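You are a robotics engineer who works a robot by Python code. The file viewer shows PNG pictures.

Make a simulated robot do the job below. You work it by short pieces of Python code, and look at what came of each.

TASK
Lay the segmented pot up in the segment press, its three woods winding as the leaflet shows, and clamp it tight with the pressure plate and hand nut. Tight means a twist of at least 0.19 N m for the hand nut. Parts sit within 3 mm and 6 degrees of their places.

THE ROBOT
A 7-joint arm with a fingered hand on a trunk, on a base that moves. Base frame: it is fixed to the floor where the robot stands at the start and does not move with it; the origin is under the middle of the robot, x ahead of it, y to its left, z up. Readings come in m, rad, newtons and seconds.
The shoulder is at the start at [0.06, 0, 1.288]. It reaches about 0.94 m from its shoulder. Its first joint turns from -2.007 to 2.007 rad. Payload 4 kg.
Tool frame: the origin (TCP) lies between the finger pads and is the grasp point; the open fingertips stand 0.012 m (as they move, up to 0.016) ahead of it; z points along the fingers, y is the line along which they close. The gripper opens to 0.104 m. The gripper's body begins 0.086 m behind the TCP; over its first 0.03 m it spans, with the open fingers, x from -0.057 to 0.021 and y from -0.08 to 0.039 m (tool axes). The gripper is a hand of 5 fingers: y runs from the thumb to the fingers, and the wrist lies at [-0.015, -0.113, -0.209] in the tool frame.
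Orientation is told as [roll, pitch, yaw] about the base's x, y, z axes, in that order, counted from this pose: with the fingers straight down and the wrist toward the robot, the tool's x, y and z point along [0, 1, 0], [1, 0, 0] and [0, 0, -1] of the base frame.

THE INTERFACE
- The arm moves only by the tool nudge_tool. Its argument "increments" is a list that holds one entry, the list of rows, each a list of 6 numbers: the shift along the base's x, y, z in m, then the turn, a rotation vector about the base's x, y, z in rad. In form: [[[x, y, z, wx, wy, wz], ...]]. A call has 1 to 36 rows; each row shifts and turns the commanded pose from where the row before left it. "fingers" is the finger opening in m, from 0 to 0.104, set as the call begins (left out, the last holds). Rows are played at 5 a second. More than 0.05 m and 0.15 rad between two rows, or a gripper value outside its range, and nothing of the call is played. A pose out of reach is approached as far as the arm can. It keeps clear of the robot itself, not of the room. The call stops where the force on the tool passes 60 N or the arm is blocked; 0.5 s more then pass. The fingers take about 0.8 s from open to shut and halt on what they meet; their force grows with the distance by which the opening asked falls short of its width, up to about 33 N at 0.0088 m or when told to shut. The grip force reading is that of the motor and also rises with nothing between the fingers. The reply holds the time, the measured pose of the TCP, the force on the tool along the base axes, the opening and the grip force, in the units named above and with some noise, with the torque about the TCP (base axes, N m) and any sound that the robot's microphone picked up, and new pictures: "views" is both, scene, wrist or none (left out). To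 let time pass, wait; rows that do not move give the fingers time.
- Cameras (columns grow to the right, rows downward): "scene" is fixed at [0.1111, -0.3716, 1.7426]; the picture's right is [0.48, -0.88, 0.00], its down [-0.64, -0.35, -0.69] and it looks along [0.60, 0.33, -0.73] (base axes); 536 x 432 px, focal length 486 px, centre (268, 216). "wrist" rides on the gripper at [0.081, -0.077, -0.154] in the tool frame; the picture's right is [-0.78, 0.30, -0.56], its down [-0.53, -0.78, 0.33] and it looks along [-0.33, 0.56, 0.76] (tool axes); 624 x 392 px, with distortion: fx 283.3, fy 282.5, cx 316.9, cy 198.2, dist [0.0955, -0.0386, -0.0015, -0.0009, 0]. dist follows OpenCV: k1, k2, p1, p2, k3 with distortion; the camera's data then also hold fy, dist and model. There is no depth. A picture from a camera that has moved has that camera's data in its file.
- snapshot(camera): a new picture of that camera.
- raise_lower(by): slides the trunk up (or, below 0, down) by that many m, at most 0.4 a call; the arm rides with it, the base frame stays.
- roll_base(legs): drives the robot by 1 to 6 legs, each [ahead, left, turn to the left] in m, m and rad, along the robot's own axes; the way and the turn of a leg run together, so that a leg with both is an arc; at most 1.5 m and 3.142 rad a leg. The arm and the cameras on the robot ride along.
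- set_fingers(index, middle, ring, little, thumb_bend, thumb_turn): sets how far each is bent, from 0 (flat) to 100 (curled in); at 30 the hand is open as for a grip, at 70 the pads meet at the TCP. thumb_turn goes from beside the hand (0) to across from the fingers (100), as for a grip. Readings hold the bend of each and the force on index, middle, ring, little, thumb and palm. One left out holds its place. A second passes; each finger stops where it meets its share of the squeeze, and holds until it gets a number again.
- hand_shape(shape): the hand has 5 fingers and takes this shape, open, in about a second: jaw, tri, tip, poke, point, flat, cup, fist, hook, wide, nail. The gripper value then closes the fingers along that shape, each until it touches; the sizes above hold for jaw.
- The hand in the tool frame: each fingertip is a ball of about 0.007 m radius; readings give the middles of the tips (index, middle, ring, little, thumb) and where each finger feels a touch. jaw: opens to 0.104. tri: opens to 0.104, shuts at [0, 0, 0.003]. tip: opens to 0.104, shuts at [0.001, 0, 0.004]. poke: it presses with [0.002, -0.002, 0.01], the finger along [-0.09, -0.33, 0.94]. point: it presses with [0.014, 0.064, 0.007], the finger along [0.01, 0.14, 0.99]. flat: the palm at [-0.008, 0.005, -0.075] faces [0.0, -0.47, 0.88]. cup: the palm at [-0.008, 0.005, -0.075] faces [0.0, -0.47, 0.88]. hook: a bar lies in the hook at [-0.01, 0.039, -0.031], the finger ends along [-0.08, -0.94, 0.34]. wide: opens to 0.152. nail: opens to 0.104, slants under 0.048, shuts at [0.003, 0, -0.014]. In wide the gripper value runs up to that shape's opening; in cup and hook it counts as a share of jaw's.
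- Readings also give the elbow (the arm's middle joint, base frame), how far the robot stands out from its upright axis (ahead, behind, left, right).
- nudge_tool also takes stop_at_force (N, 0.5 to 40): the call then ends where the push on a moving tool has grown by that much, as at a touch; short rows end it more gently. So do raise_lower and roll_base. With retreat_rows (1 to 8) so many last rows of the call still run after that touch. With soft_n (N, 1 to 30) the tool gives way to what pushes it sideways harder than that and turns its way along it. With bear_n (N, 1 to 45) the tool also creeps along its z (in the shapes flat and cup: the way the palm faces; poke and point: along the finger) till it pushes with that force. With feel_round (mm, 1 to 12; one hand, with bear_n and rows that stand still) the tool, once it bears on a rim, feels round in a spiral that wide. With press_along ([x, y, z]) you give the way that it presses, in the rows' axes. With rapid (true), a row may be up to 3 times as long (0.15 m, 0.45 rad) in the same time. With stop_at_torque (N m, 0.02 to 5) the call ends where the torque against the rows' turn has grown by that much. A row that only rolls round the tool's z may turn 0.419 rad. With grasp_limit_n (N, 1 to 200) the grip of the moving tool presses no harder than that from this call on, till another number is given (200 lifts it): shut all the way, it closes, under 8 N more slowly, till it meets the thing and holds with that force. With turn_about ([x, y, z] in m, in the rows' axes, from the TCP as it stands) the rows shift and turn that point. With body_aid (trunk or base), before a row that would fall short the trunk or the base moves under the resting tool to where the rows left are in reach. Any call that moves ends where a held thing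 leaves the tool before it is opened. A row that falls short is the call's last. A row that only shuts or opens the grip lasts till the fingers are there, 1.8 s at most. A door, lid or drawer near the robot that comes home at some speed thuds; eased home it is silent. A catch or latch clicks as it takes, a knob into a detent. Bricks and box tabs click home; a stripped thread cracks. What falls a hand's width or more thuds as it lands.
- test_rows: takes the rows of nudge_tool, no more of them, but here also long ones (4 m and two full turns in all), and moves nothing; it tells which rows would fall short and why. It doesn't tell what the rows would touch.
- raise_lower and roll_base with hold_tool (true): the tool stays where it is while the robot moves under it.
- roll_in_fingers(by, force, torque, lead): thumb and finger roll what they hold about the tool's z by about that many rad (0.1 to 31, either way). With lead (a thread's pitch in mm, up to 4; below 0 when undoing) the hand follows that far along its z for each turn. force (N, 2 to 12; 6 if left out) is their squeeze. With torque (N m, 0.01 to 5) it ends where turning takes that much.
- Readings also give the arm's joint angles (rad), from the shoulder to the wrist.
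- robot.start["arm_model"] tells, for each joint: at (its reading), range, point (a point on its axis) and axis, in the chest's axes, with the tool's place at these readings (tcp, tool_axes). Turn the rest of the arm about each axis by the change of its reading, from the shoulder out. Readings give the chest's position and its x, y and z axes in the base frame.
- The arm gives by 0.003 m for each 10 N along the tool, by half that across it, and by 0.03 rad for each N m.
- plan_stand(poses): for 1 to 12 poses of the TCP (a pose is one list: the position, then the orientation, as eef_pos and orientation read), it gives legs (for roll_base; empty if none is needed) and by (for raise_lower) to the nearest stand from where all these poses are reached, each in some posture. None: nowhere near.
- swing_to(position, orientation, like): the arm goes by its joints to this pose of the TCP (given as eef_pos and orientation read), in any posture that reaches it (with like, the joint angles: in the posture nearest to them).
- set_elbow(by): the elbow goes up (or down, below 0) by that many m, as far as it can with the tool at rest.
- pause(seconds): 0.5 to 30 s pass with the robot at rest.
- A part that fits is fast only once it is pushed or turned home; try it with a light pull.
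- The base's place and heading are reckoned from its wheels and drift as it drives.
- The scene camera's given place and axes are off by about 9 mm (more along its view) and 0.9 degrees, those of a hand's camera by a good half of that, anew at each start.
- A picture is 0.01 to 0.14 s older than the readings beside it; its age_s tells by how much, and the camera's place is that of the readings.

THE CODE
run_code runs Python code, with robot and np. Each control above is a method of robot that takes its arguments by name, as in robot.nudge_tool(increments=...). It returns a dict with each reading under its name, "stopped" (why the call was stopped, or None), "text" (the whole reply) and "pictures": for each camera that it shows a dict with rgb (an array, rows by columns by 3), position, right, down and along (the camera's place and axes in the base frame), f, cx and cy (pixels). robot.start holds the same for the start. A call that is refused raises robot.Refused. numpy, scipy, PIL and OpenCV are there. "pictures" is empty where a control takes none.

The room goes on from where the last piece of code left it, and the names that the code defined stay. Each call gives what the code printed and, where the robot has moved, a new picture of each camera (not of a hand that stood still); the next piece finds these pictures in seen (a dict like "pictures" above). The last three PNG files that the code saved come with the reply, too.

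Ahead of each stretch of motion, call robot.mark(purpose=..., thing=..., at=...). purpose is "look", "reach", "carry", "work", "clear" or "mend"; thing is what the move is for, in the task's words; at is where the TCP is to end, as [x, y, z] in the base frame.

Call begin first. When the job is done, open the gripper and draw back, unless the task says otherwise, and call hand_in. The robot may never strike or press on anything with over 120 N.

Request:
begin()

```text
The code runs in /workdir/runs/start0.
t: 0.0
eef_pos: [0.3087, -0.3327, 1.1891]
orientation: [0.0, 0.001, 0.0]
contact_force: [0.8, 0.1, 0.2]
torque: [0.04, 0.01, 0.02]
gripper_width: 0.1037
gripper_force: 0.0
shape: jaw
bend: [30.0, 30.0, 30.0, 30.0, 30.0, 97.0]
finger forces: [0.0, 0.0, 0.0, 0.1, 0.0, 0.1]
fingertips: [[0.0063, 0.058, 0.0031], [-0.0108, 0.0585, 0.0036], [-0.0281, 0.0589, 0.0001], [-0.043, 0.0564, -0.0189], [0.0004, -0.0586, 0.0018]]
joint angles: [1.553, 0.319, 0.408, 1.962, 0.717, 0.752, -1.682]
elbow: [0.06, -0.1131, 1.621]
trunk travel left (down, up): [-0.868, 0.122]
robot x, y, heading: [0.0012, -0.0003, 0.001]
stands out: [0.385, 0.276, 0.276, 0.398]
chest position: [0.0013, -0.0016, 1.2872]
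chest axes: [[1.0, 0.0, -0.0004], [0.0, 1.0, 0.0004], [0.0004, -0.0004, 1.0]]
at 0 s; pictures: scene, wrist
```

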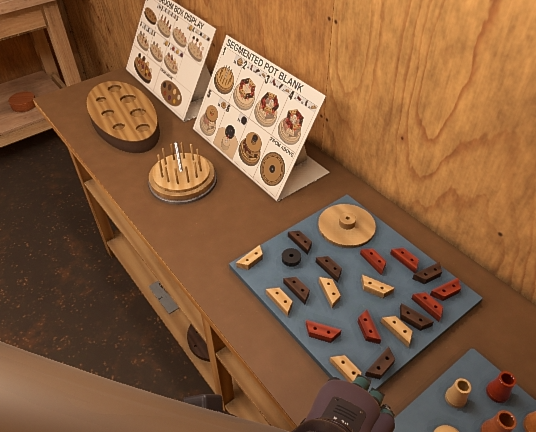

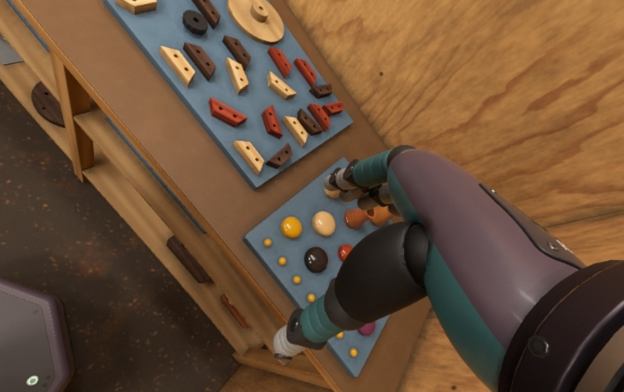

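```python
import numpy as np, cv2
from PIL import Image
s=robot.start
print(s.keys())
for k,v in s.items():
    if k not in('pictures',): print(k, v)
for c,p in s['pictures'].items():
    print(c,{k:v for k,v in p.items() if k!='rgb'})
im=Image.fromarray(s['pictures']['scene']['rgb'])
im.crop((180,20,340,210)).resize((960,1140),Image.LANCZOS).save('leaf.png')
im.crop((220,180,490,400)).resize((1350,1100),Image.LANCZOS).save('mat.png')
im.crop((130,125,240,215)).resize((1100,900),Image.LANCZOS).save('press.png')
```

```text
dict_keys(['stopped', 'text', 't', 'eef_pos', 'orientation', 'contact_force', 'torque', 'gripper_width', 'gripper_force', 'shape', 'bend', 'finger forces', 'fingertips', 'joint angles', 'elbow', 'trunk travel left (down, up)', 'robot x, y, heading', 'stands out', 'chest position', 'chest axes', 'pictures', 'arm_model'])
stopped None
text t: 0.0
eef_pos: [0.3087, -0.3327, 1.1891]
orientation: [0.0, 0.001, 0.0]
contact_force: [0.8, 0.1, 0.2]
torque: [0.04, 0.01, 0.02]
gripper_width: 0.1037
gripper_force: 0.0
shape: jaw
bend: [30.0, 30.0, 30.0, 30.0, 30.0, 97.0]
finger forces: [0.0, 0.0, 0.0, 0.1, 0.0, 0.1]
fingertips: [[0.0063, 0.058, 0.0031], [-0.0108, 0.0585, 0.0036], [-0.0281, 0.0589, 0.0001], [-0.043, 0.0564, -0.0189], [0.0004, -0.0586, 0.0018]]
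joint angles: [1.553, 0.319, 0.408, 1.962, 0.717, 0.752, -1.682]
elbow: [0.06, -0.1131, 1.621]
trunk travel left (down, up): [-0.868, 0.122]
robot x, y, heading: [0.0012, -0.0003, 0.001]
stands out: [0.385, 0.276, 0.276, 0.398]
chest position: [0.0013, -0.0016, 1.2872]
chest axes: [[1.0, 0.0, -0.0004], [0.0, 1.0, 0.0004], [0.0004, -0.0004, 1.0]]
t 0.0
eef_pos [0.3087, -0.3327, 1.1891]
orientation [0.0, 0.001, 0.0]
contact_force [0.8, 0.1, 0.2]
torque [0.04, 0.01, 0.02]
gripper_width 0.1037
gripper_force 0.0
shape jaw
bend [30.0, 30.0, 30.0, 30.0, 30.0, 97.0]
finger forces [0.0, 0.0, 0.0, 0.1, 0.0, 0.1]
fingertips [[0.0063, 0.058, 0.0031], [-0.0108, 0.0585, 0.0036], [-0.0281, 0.0589, 0.0001], [-0.043, 0.0564, -0.0189], [0.0004, -0.0586, 0.0018]]
joint angles [1.553, 0.319, 0.408, 1.962, 0.717, 0.752, -1.682]
elbow [0.06, -0.1131, 1.621]
trunk travel left (down, up) [-0.868, 0.122]
robot x, y, heading [0.0012, -0.0003, 0.001]
stands out [0.385, 0.276, 0.276, 0.398]
chest position [0.0013, -0.0016, 1.2872]
chest axes [[1.0, 0.0, -0.0004], [0.0, 1.0, 0.0004], [0.0004, -0.0004, 1.0]]
arm_model {'at': [1.55282, 0.32009, 0.40771, 1.96245, 0.71681, 0.75171, -1.6825], 'range': [[-1.95477, 1.95477], [-0.31416, 2.70526], [-2.56563, 2.56563], [0.03491, 2.6529], [-2.86234, 2.86234], [-2.00713, 2.00713], [-3.00197, 3.00197]], 'point': [[0.0595, 0.0005, -0.0999], [0.0595, 0.0006, 0.0001], [0.0601, -0.0324, 0.0998], [0.0614, -0.1094, 0.3324], [0.1038, -0.1854, 0.262], [0.194, -0.347, 0.1123], [0.2362, -0.347, 0.0564]], 'axis': [[0.0004, -0.0004, -1.0], [0.9998, 0.018, 0.0004], [0.0053, -0.3141, 0.9494], [0.911, 0.393, 0.1249], [0.3791, -0.6789, -0.6288], [0.7935, -0.1112, 0.5984], [0.6021, -0.0003, -0.7984]], 'slides': [False, False, False, False, False, False, False], 'tcp': [0.3076, -0.3321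, -0.0969], 'tool_axes': [[0.0, 1.0, -0.0004], [1.0, 0.0, 0.0003], [0.0003, -0.0004, -1.0]]}
scene {'position': array([ 0.1111, -0.3716,  1.7426]), 'right': array([ 0.4795, -0.8775,  0.    ]), 'down': array([-0.6371, -0.3481, -0.6877]), 'along': array([ 0.6035,  0.3298, -0.726 ]), 'f': 486.1, 'cx': 268.0, 'cy': 216.0, 'age_s': 0.02}
wrist {'position': array([ 0.2327, -0.252 ,  1.3442]), 'right': array([ 0.2952, -0.7759,  0.5575]), 'down': array([-0.7776, -0.5342, -0.3316]), 'along': array([ 0.5552, -0.3356, -0.761 ]), 'f': 283.3, 'cx': 316.9, 'cy': 198.2, 'fy': 282.5, 'dist': array([ 0.0955, -0.0386, -0.0015, -0.0009,  0.    ]), 'model': 'radial', 'age_s': 0.031}
at 0 s; pictures: leaf.png, mat.png, press.png
```

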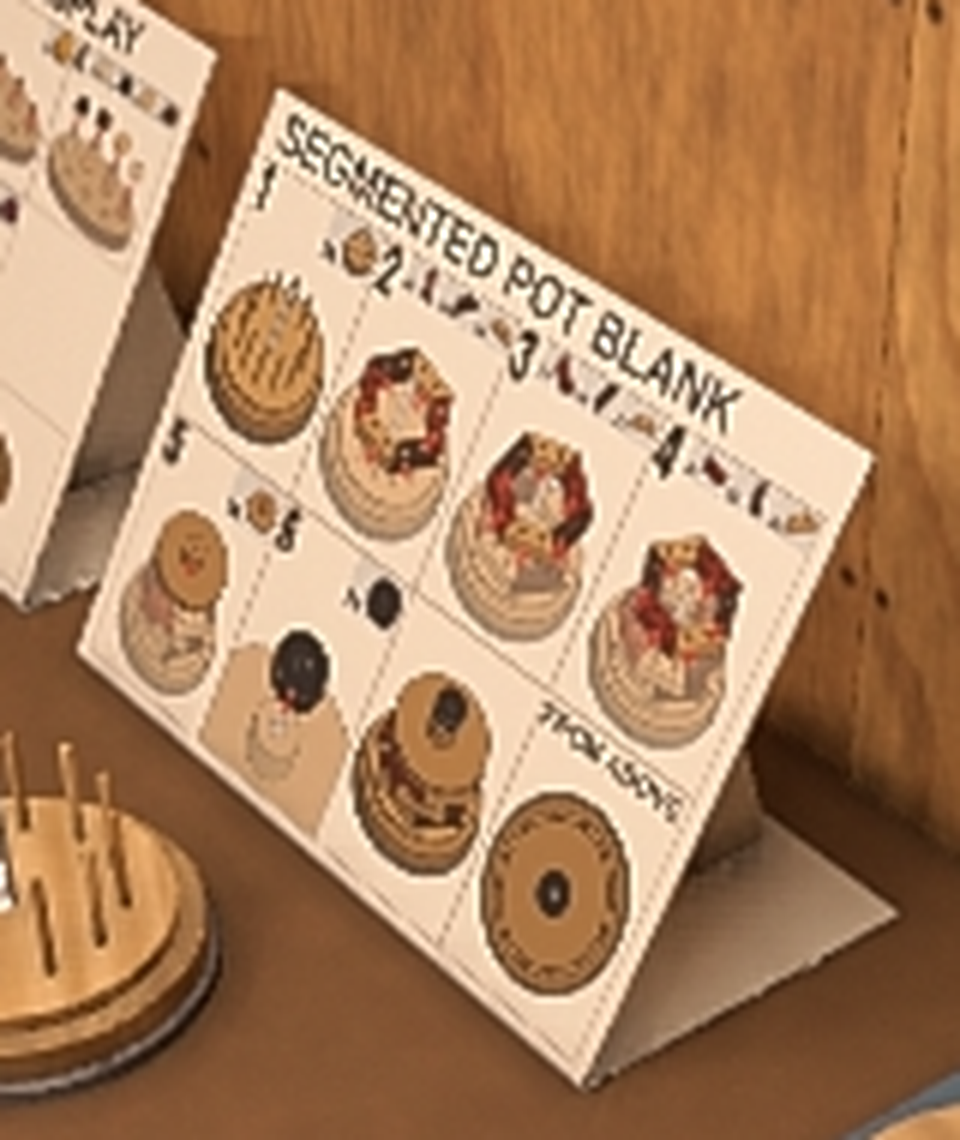

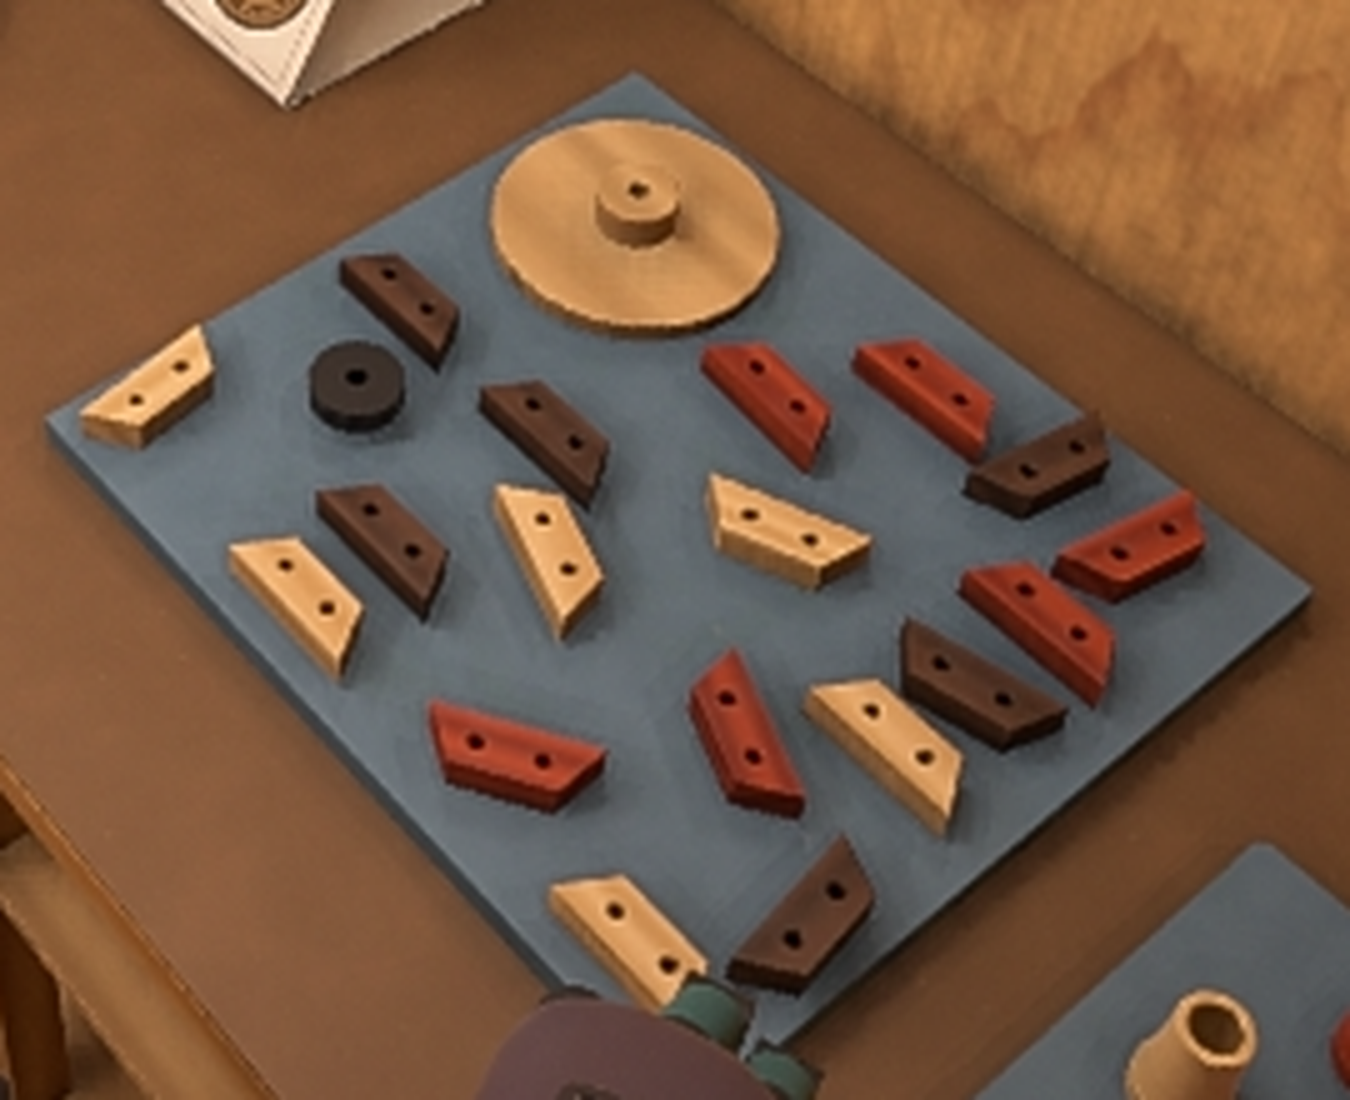

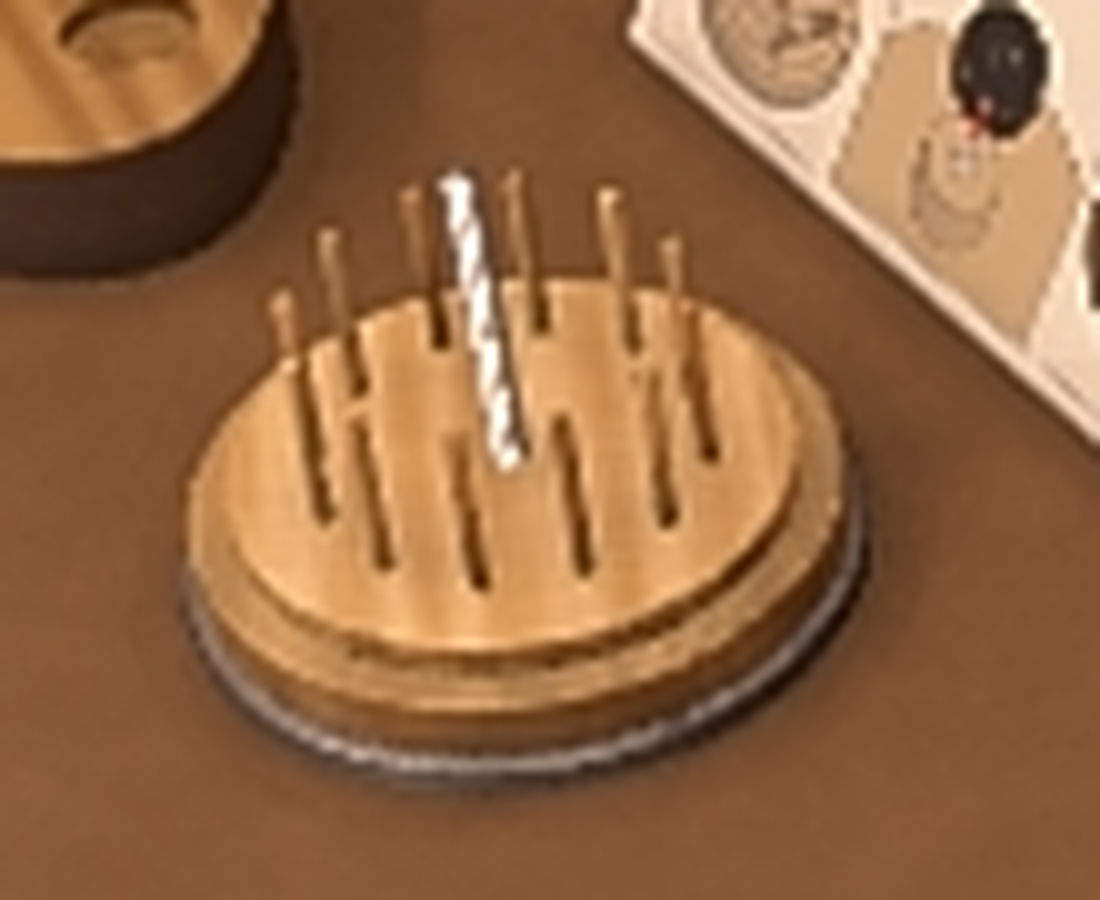

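```python
import numpy as np, cv2, time, pickle
from PIL import Image, ImageDraw
def snap(cam,n=1):
    ps=[robot.snapshot(camera=cam) for _ in range(n)]
    ps=[p['pictures'][cam] for p in ps]
    p=dict(ps[-1]); p['rgb']=np.mean([q['rgb'].astype(np.float32) for q in ps],0)
    for k in ('position','right','down','along'):
        p[k]=np.mean([q[k] for q in ps],0)
    return p
def crop(p,box,sc,name,grid=0,gain=1.0,gamma=1.0):
    a=p['rgb'] if isinstance(p,dict) else p
    a=np.clip(255*(np.clip(a*gain/255,0,1))**gamma,0,255).astype(np.uint8)
    im=Image.fromarray(a).crop(box)
    im=im.resize((int(im.width*sc),int(im.height*sc)),Image.BICUBIC)
    if grid:
        d=ImageDraw.Draw(im)
        for x in range(-(-box[0]//grid)*grid,box[2],grid):
            X=(x-box[0]+.5)*sc; d.line([(X,0),(X,8)],fill=(0,255,0)); d.text((X+2,8),str(x),fill=(0,255,0))
        for y in range(-(-box[1]//grid)*grid,box[3],grid):
            Y=(y-box[1]+.5)*sc; d.line([(0,Y),(8,Y)],fill=(0,255,0)); d.text((10,Y-5),str(y),fill=(0,255,0))
    im.save(name); return im
S0=snap('scene',8); W0=snap('wrist',8)
print({k:v for k,v in S0.items() if k!='rgb'})
print({k:v for k,v in W0.items() if k!='rgb'})
crop(W0,(100,0,380,200),5,'w0.png',20)
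crop(S0,(180,20,340,210),6,'leaf.png')
crop(S0,(0,0,536,432),2.5,'s0.png',50)
```

```text
{'position': array([ 0.1111, -0.3716,  1.7426]), 'right': array([ 0.4795, -0.8775,  0.    ]), 'down': array([-0.6371, -0.3481, -0.6877]), 'along': array([ 0.6035,  0.3298, -0.726 ]), 'f': 486.1, 'cx': 268.0, 'cy': 216.0, 'age_s': 0.02}
{'position': array([ 0.2327, -0.252 ,  1.3442]), 'right': array([ 0.2952, -0.7759,  0.5575]), 'down': array([-0.7776, -0.5342, -0.3316]), 'along': array([ 0.5552, -0.3356, -0.761 ]), 'f': 283.3, 'cx': 316.9, 'cy': 198.2, 'fy': 282.5, 'dist': array([ 0.0955, -0.0386, -0.0015, -0.0009,  0.    ]), 'model': 'radial', 'age_s': 0.031}
at 0 s; pictures: w0.png, leaf.png, s0.png
```

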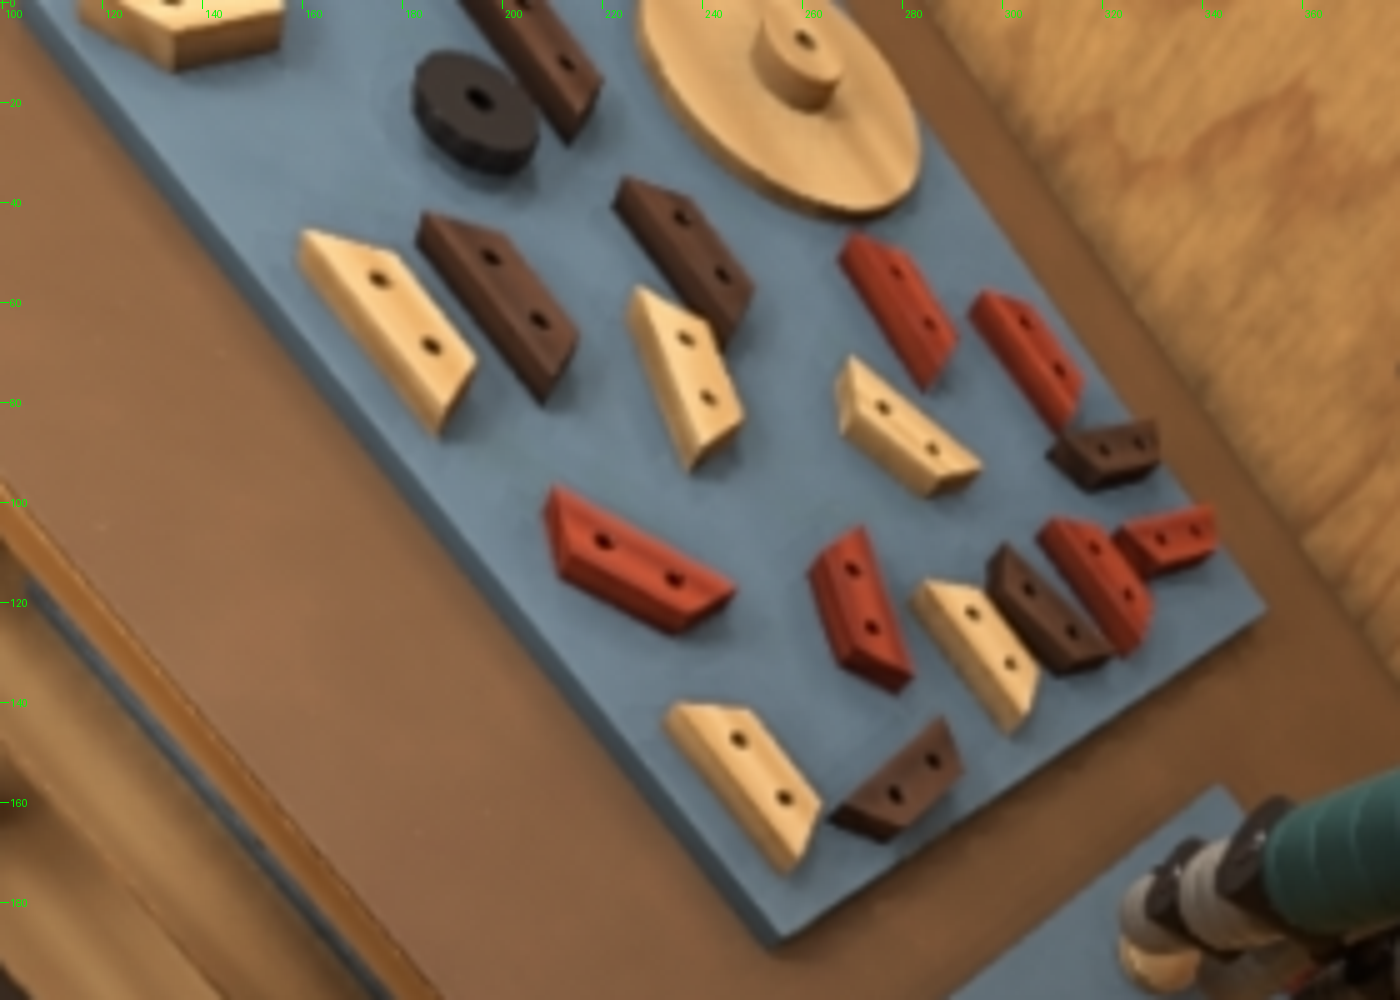

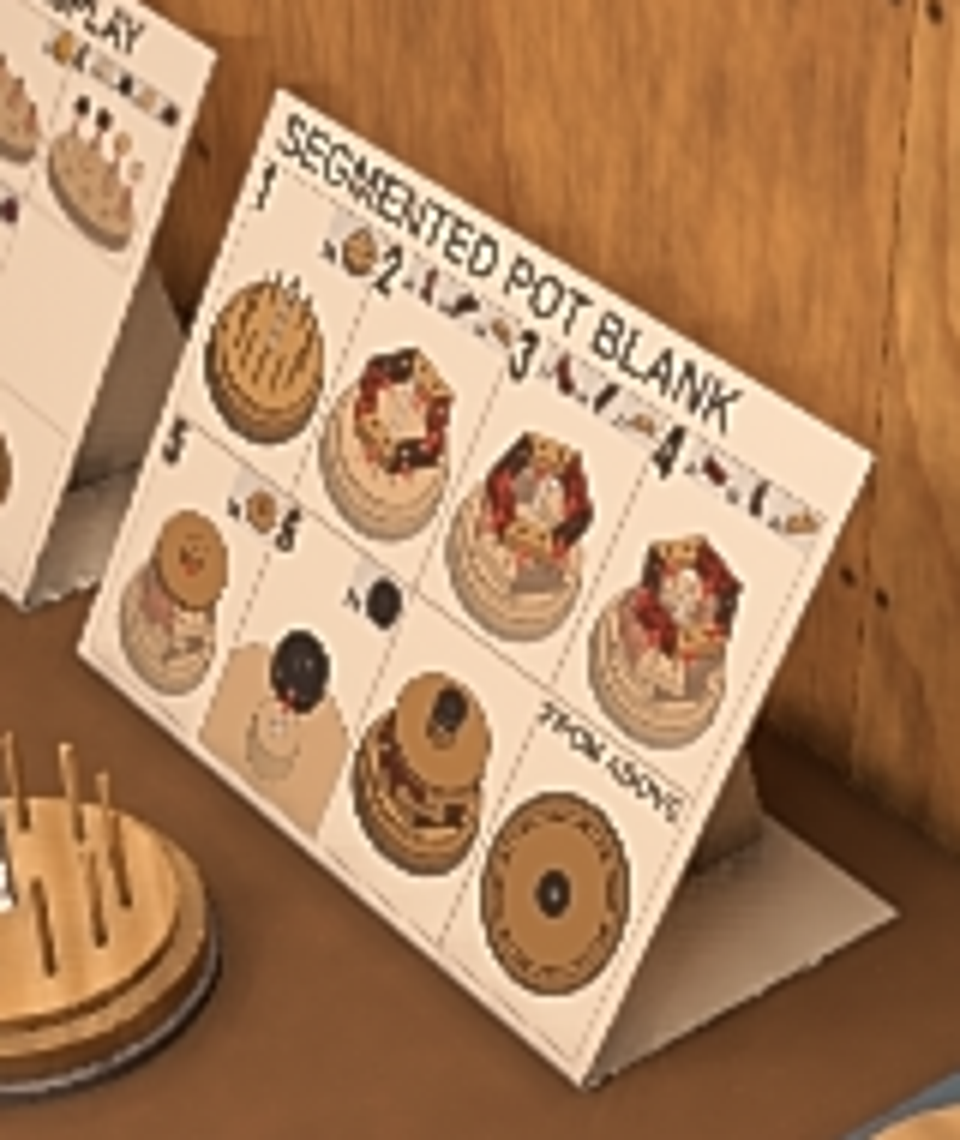

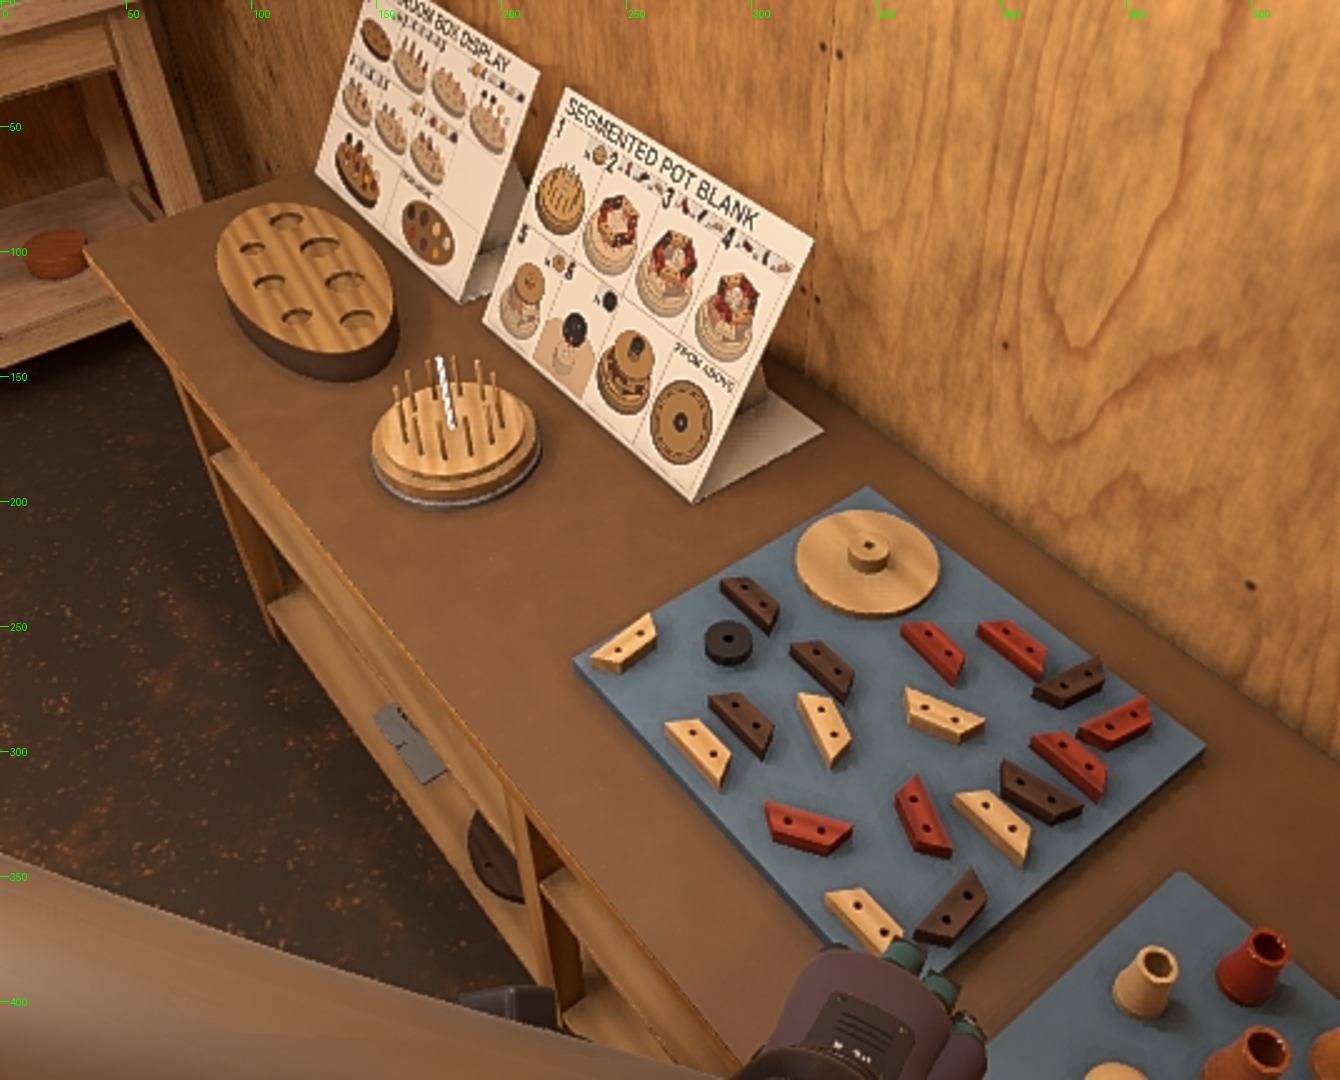

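```python
def Rcam(p): return np.array([p['right'],p['down'],p['along']]).T
def Kd(p):
    K=np.array([[p['f'],0,p['cx']],[0,p.get('fy',p['f']),p['cy']],[0,0,1.]]); return K,np.array(p.get('dist',np.zeros(5)),float)
def ray(p,uv):
    K,d=Kd(p); uv=np.array(uv,float).reshape(-1,1,2)
    n=cv2.undistortPointsIter(uv,K,d,None,None,(3,40,1e-9)).reshape(-1,2)
    v=np.c_[n,np.ones(len(n))]@Rcam(p).T
    return v/np.linalg.norm(v,axis=1,keepdims=True)
def proj(p,X):
    K,d=Kd(p); X=np.array(X,float).reshape(-1,3)
    c=(X-p['position'])@Rcam(p)
    x=c[:,0]/c[:,2]; y=c[:,1]/c[:,2]; r2=x*x+y*y
    f=1+d[0]*r2+d[1]*r2**2+d[4]*r2**3
    xd=x*f+2*d[2]*x*y+d[3]*(r2+2*x*x); yd=y*f+d[2]*(r2+2*y*y)+2*d[3]*x*y
    return np.c_[K[0,0]*xd+K[0,2],K[1,1]*yd+K[1,2]]
def onz(p,uv,z):
    v=ray(p,uv); t=(z-p['position'][2])/v[:,2]; return p['position']+v*t[:,None]
def tri(obs):
    A=np.zeros((3,3));b=np.zeros(3); rs=[]
    for p,uv in obs:
        v=ray(p,uv)[0]; M=np.eye(3)-np.outer(v,v); A+=M;b+=M@p['position']; rs.append((M,p['position']))
    X=np.linalg.solve(A,b); return X,[np.linalg.norm(M@(X-o)) for M,o in rs]
sc={'L1':[(136,400),(180,366)],'D1':[(389,274),(427,308)],'D2':[(533,404),(575,441)],'D3':[(371,509),(412,551)],'L2':[(286,565),(327,608)],'L3':[(542,519),(568,569)],'R1':[(757,367),(797,406)],'R2':[(912,362),(960,399)],'L4':[(749,514),(810,539)],'D4':[(1026,470),(1076,446)],'R3':[(1119,552),(1168,528)],'R4':[(1025,589),(1078,633)],'D5':[(940,663),(1003,698)],'L5':[(871,710),(925,757)],'R5':[(726,697),(752,755)],'R6':[(475,741),(542,761)],'L6':[(615,910),(668,964)],'D6':[(792,938),(835,890)],'nut':[(356,377)],'plate':[(638,190)]}
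wr={'D2':[(682,217),(723,274)],'D3':[(491,257),(540,320)],'L2':[(379,278),(432,346)],'L3':[(686,338),(709,398)],'R1':[(897,271),(930,324)],'R2':[(1026,321),(1059,369)],'L4':[(884,408),(933,449)],'D4':[(1104,449),(1139,442)],'R3':[(1161,539),(1195,531)],'R4':[(1095,548),(1128,595)],'D5':[(1029,589),(1073,632)],'L5':[(972,613),(1010,664)],'R5':[(853,569),(872,627)],'R6':[(604,541),(675,579)],'L6':[(739,739),(785,798)],'D6':[(895,795),(933,761)],'nut':[(479,97)],'plate':[(804,39)]}
sc={k:np.array(v)/5+[219.5,179.5] for k,v in sc.items()}
wr={k:np.array(v)/5+[99.5,-.5] for k,v in wr.items()}
np.set_printoptions(precision=4,suppress=True,linewidth=150)
for k in wr:
    Xs=[tri([(S0,a),(W0,b)]) for a,b in zip(sc[k],wr[k])]
    print(k,[x[0] for x in Xs],np.round(Xs[0][1],4), np.linalg.norm(Xs[0][0]-Xs[-1][0]).round(4))
```

```text
D2 [array([ 0.7435, -0.1634,  0.9171]), array([ 0.7369, -0.1863,  0.9136])] [0.0059 0.0059] 0.0241
D3 [array([ 0.6557, -0.1297,  0.9232]), array([ 0.6451, -0.1535,  0.9238])] [0.0048 0.0048] 0.026
L2 [array([ 0.6088, -0.115 ,  0.9317]), array([ 0.6002, -0.1379,  0.9297])] [0.0043 0.0043] 0.0245
L3 [array([ 0.6901, -0.1912,  0.9177]), array([ 0.6751, -0.2097,  0.9146])] [0.0061 0.0061] 0.024
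R1 [array([ 0.8189, -0.238 ,  0.9078]), array([ 0.8086, -0.2611,  0.9056])] [0.0075 0.0075] 0.0254
R2 [array([ 0.8579, -0.2968,  0.9052]), array([ 0.851 , -0.3216,  0.902 ])] [0.0081 0.0081] 0.0259
L4 [array([ 0.7428, -0.2638,  0.9075]), array([ 0.7464, -0.29  ,  0.9037])] [0.0069 0.0069] 0.0267
D4 [array([ 0.8284, -0.3585,  0.9009]), array([ 0.8537, -0.3736,  0.8987])] [0.0082 0.0082] 0.0295
R3 [array([ 0.8103, -0.4052,  0.8958]), array([ 0.8326, -0.4201,  0.8958])] [0.0085 0.0085] 0.0268
R4 [array([ 0.7713, -0.3761,  0.8977]), array([ 0.7634, -0.4013,  0.8948])] [0.008 0.008] 0.0266
D5 [array([ 0.7185, -0.3562,  0.8996]), array([ 0.717 , -0.3835,  0.897 ])] [0.008 0.008] 0.0275
L5 [array([ 0.6844, -0.3388,  0.8994]), array([ 0.6774, -0.3643,  0.8956])] [0.0079 0.0079] 0.0267
R5 [array([ 0.6575, -0.2871,  0.9051]), array([ 0.6401, -0.3051,  0.9026])] [0.007 0.007] 0.0251
R6 [array([ 0.5816, -0.2116,  0.9204]), array([ 0.5889, -0.2367,  0.9167])] [0.0059 0.0059] 0.0264
L6 [array([ 0.5534, -0.2842,  0.9048]), array([ 0.547 , -0.3091,  0.8984])] [0.007 0.007] 0.0265
D6 [array([ 0.5807, -0.3454,  0.8951]), array([ 0.6066, -0.3529,  0.8953])] [0.0075 0.0075] 0.0269
nut [array([ 0.7116, -0.0941,  0.9271])] [0.0048 0.0048] 0.0
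plate [array([ 0.8772, -0.1554,  0.9236])] [0.0069 0.0069] 0.0
at 0 s; pictures: none, as the robot has not moved
```

```python
def topview(p,z,xr,yr,res,name=None,grid=0.05):
    # image up = +x, left = +y
    xs=np.arange(xr[1],xr[0],-res); ys=np.arange(yr[1],yr[0],-res)
    X,Y=np.meshgrid(xs,ys,indexing='ij')
    P=np.c_[X.ravel(),Y.ravel(),np.full(X.size,z)]
    uv=proj(p,P).reshape(X.shape+(2,)).astype(np.float32)
    behind=((P-p['position'])@p['along']).reshape(X.shape)<0.02
    uv[behind]=-10
    a=cv2.remap(p['rgb'].astype(np.float32),uv[...,0],uv[...,1],cv2.INTER_CUBIC)
    im=Image.fromarray(np.clip(a,0,255).astype(np.uint8))
    if name:
        d=ImageDraw.Draw(im)
        if grid:
            for x in np.arange(np.ceil(xr[0]/grid)*grid,xr[1],grid):
                Yp=(xr[1]-x)/res; d.line([(0,Yp),(12,Yp)],fill=(0,255,0)); d.text((14,Yp-5),'%.3f'%x,fill=(0,255,0))
            for y in np.arange(np.ceil(yr[0]/grid)*grid,yr[1],grid):
                Xp=(yr[1]-y)/res; d.line([(Xp,0),(Xp,12)],fill=(0,255,0)); d.text((Xp+2,12),'%.3f'%y,fill=(0,255,0))
        im.save(name)
    return im
topview(S0,0.88,(0.3,1.2),(-0.7,0.8),0.001,'top.png',0.1)
topview(W0,0.88,(0.3,1.2),(-0.7,0.8),0.001,'topw.png',0.1)
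```

```text
at 0 s; pictures: top.png, topw.png
```

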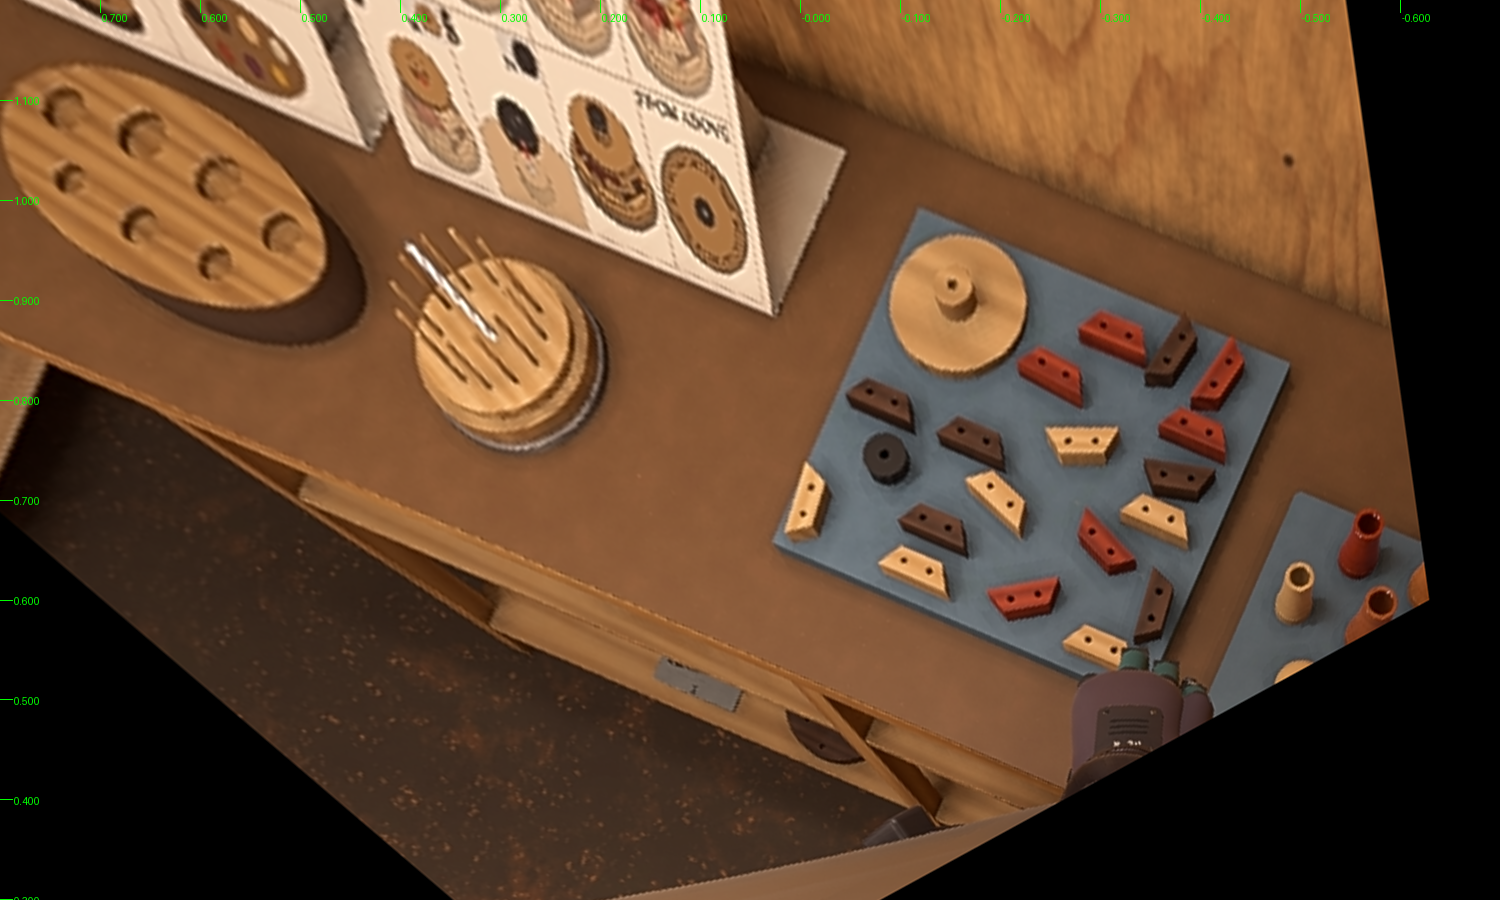

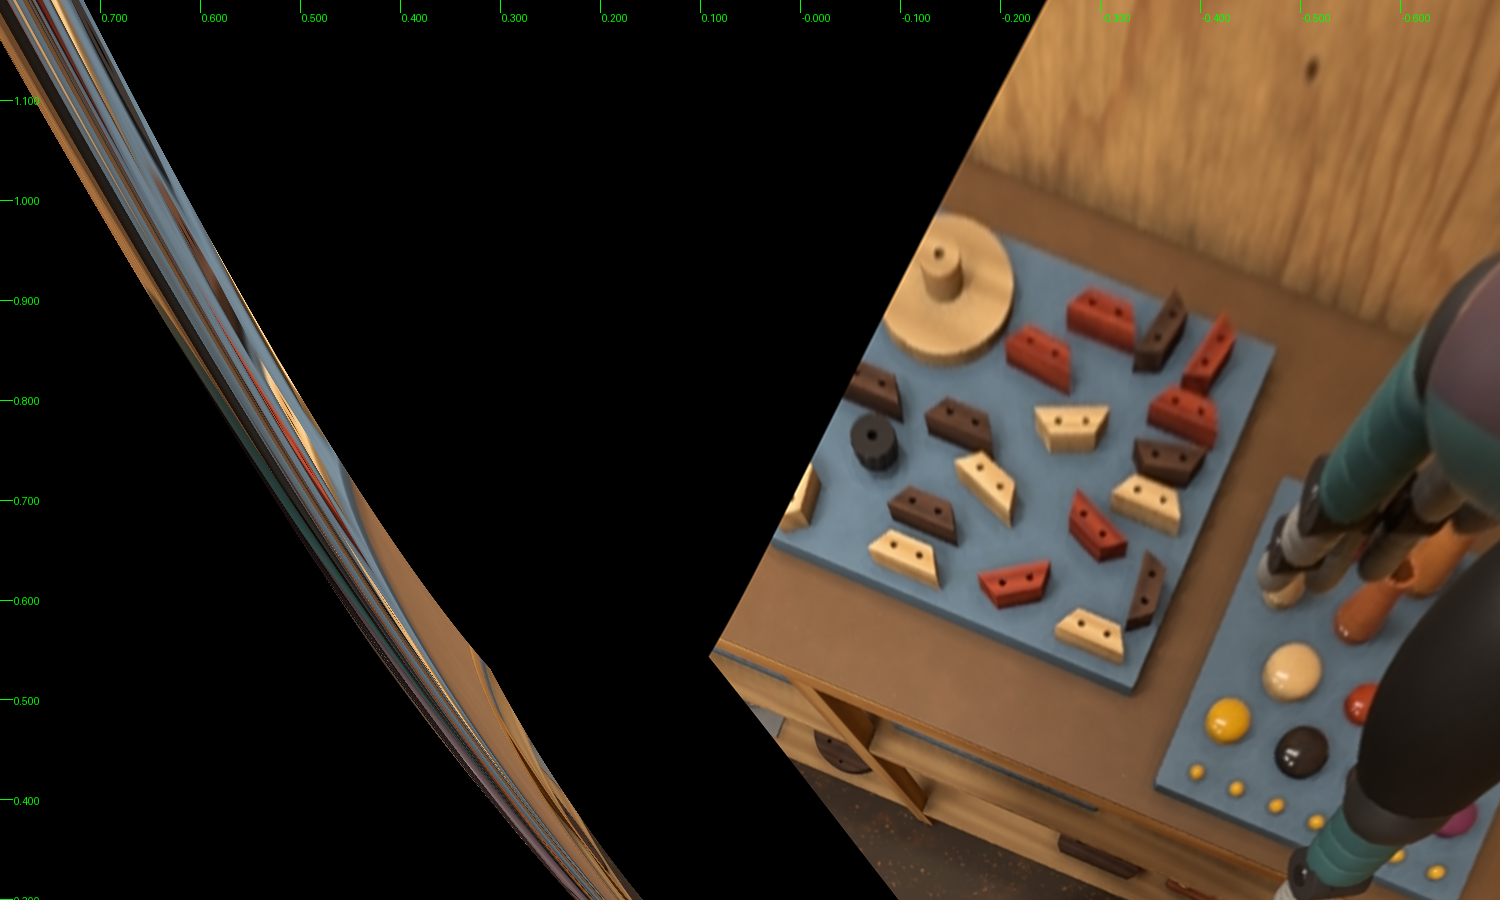

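```python
from scipy.spatial.transform import Rotation as Rot
R0=np.array([[0,1,0],[1,0,0],[0,0,-1.]]).T
def Rtool(o): return Rot.from_euler('xyz',o).as_matrix()@R0
def ori(R): return Rot.from_matrix(R@R0.T).as_euler('xyz')
def cam_in_tool(p,r):
    R=Rtool(r['orientation']); t=np.array(r['eef_pos'])
    q=dict(p); q['position']=R.T@(p['position']-t)
    for k in('right','down','along'): q[k]=R.T@p[k]
    return q
WT=cam_in_tool(W0,s)
print({k:v for k,v in WT.items() if k!='rgb'})
def profile(pt,x,name,res=0.00025):
    ys=np.arange(-0.11,0.11,res); zs=np.arange(-0.13,0.04,res)
    Z,Y=np.meshgrid(zs,ys,indexing='ij')
    P=np.c_[np.full(Y.size,x),Y.ravel(),Z.ravel()]
    uv=proj(pt,P).reshape(Y.shape+(2,)).astype(np.float32)
    a=cv2.remap(pt['rgb'].astype(np.float32),uv[...,0],uv[...,1],cv2.INTER_CUBIC)
    im=Image.fromarray(np.clip(a,0,255).astype(np.uint8)); d=ImageDraw.Draw(im)
    for y in np.arange(-0.1,0.11,0.02):
        X=(y+0.11)/res; d.line([(X,0),(X,im.height)],fill=(0,160,0)); d.text((X+2,2),'%.2f'%y,fill=(0,255,0))
    for z in np.arange(-0.12,0.04,0.02):
        X=(z+0.13)/res; d.line([(0,X),(im.width,X)],fill=(0,160,0)); d.text((2,X+2),'%.2f'%z,fill=(0,255,0))
    im.save(name)
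profile(WT,0.003,'prof.png')
print(proj(WT,s['fingertips']))
AM=s['arm_model']
ax=np.array(AM['axis']);ax/=np.linalg.norm(ax,axis=1,keepdims=True);pt_=np.array(AM['point']);q0=np.array(AM['at']);rng=np.array(AM['range'])
def fk(q):
    R=np.eye(3);t=np.zeros(3);P=[];A=[]
    for i in range(7):
        P.append(R@pt_[i]+t);A.append(R@ax[i])
        Ri=Rot.from_rotvec(ax[i]*(q[i]-q0[i])).as_matrix()
        t=R@(pt_[i]-Ri@pt_[i])+t;R=R@Ri
    return R@np.array(AM['tcp'])+t,R@np.array(AM['tool_axes']).T,np.array(P),np.array(A)
print(fk(np.zeros(7)))
uvp=np.array([[510,460],[455,180],[480,585],[455,410],[325,520],[283,295],[712,460],[672,240]])/10+[129.5,124.5]
b=onz(S0,uvp[::2],0.91);print(b)
for bb,uv in zip(b,uvp[1::2]):
    hs=np.arange(0,0.15,0.0005); e=np.linalg.norm(proj(S0,bb+np.outer(hs,[0,0,1]))-uv,axis=1);print(hs[e.argmin()],e.min())
```

```text
{'position': array([ 0.0807, -0.0762, -0.155 ]), 'right': array([-0.7759,  0.2946, -0.5578]), 'down': array([-0.5342, -0.7773,  0.3324]), 'along': array([-0.3356,  0.556 ,  0.7604]), 'f': 283.3, 'cx': 316.9, 'cy': 198.2, 'fy': 282.5, 'dist': array([ 0.0955, -0.0386, -0.0015, -0.0009,  0.    ]), 'model': 'radial', 'age_s': 0.031}
[[328.5748 182.8011]
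 [344.7121 194.3701]
 [363.5015 203.9934]
 [393.9195 208.9486]
 [279.6645 348.8675]]
(array([0.0943, 0.0159, 0.9355]), array([[-0.0002, -0.7989,  0.6015],
       [ 1.    ,  0.0001,  0.0005],
       [-0.0004,  0.6015,  0.7989]]), array([[ 0.0595,  0.0005, -0.0999],
       [ 0.0594,  0.0006,  0.0001],
       [ 0.0594,  0.0007,  0.1051],
       [ 0.0593,  0.0008,  0.3501],
       [ 0.0592,  0.0008,  0.4621],
       [ 0.0591,  0.0008,  0.7001],
       [ 0.0591,  0.0009,  0.7702]]), array([[ 0.0004, -0.0004, -1.    ],
       [-0.    ,  1.    , -0.0004],
       [-0.0005,  0.0004,  1.    ],
       [-0.0001,  1.    , -0.0005],
       [-0.0005,  0.0005,  1.    ],
       [-0.0001,  1.    , -0.0004],
       [-0.0005,  0.0005,  1.    ]]))
[[0.837  0.2832 0.91  ]
 [0.7944 0.2618 0.91  ]
 [0.7953 0.3111 0.91  ]
 [0.8621 0.2373 0.91  ]]
0.091 0.6563491561905237
0.0575 0.6943422968163289
0.0735 0.5541122096112602
0.0725 1.0664998849318377
at 0 s; pictures: prof.png
```

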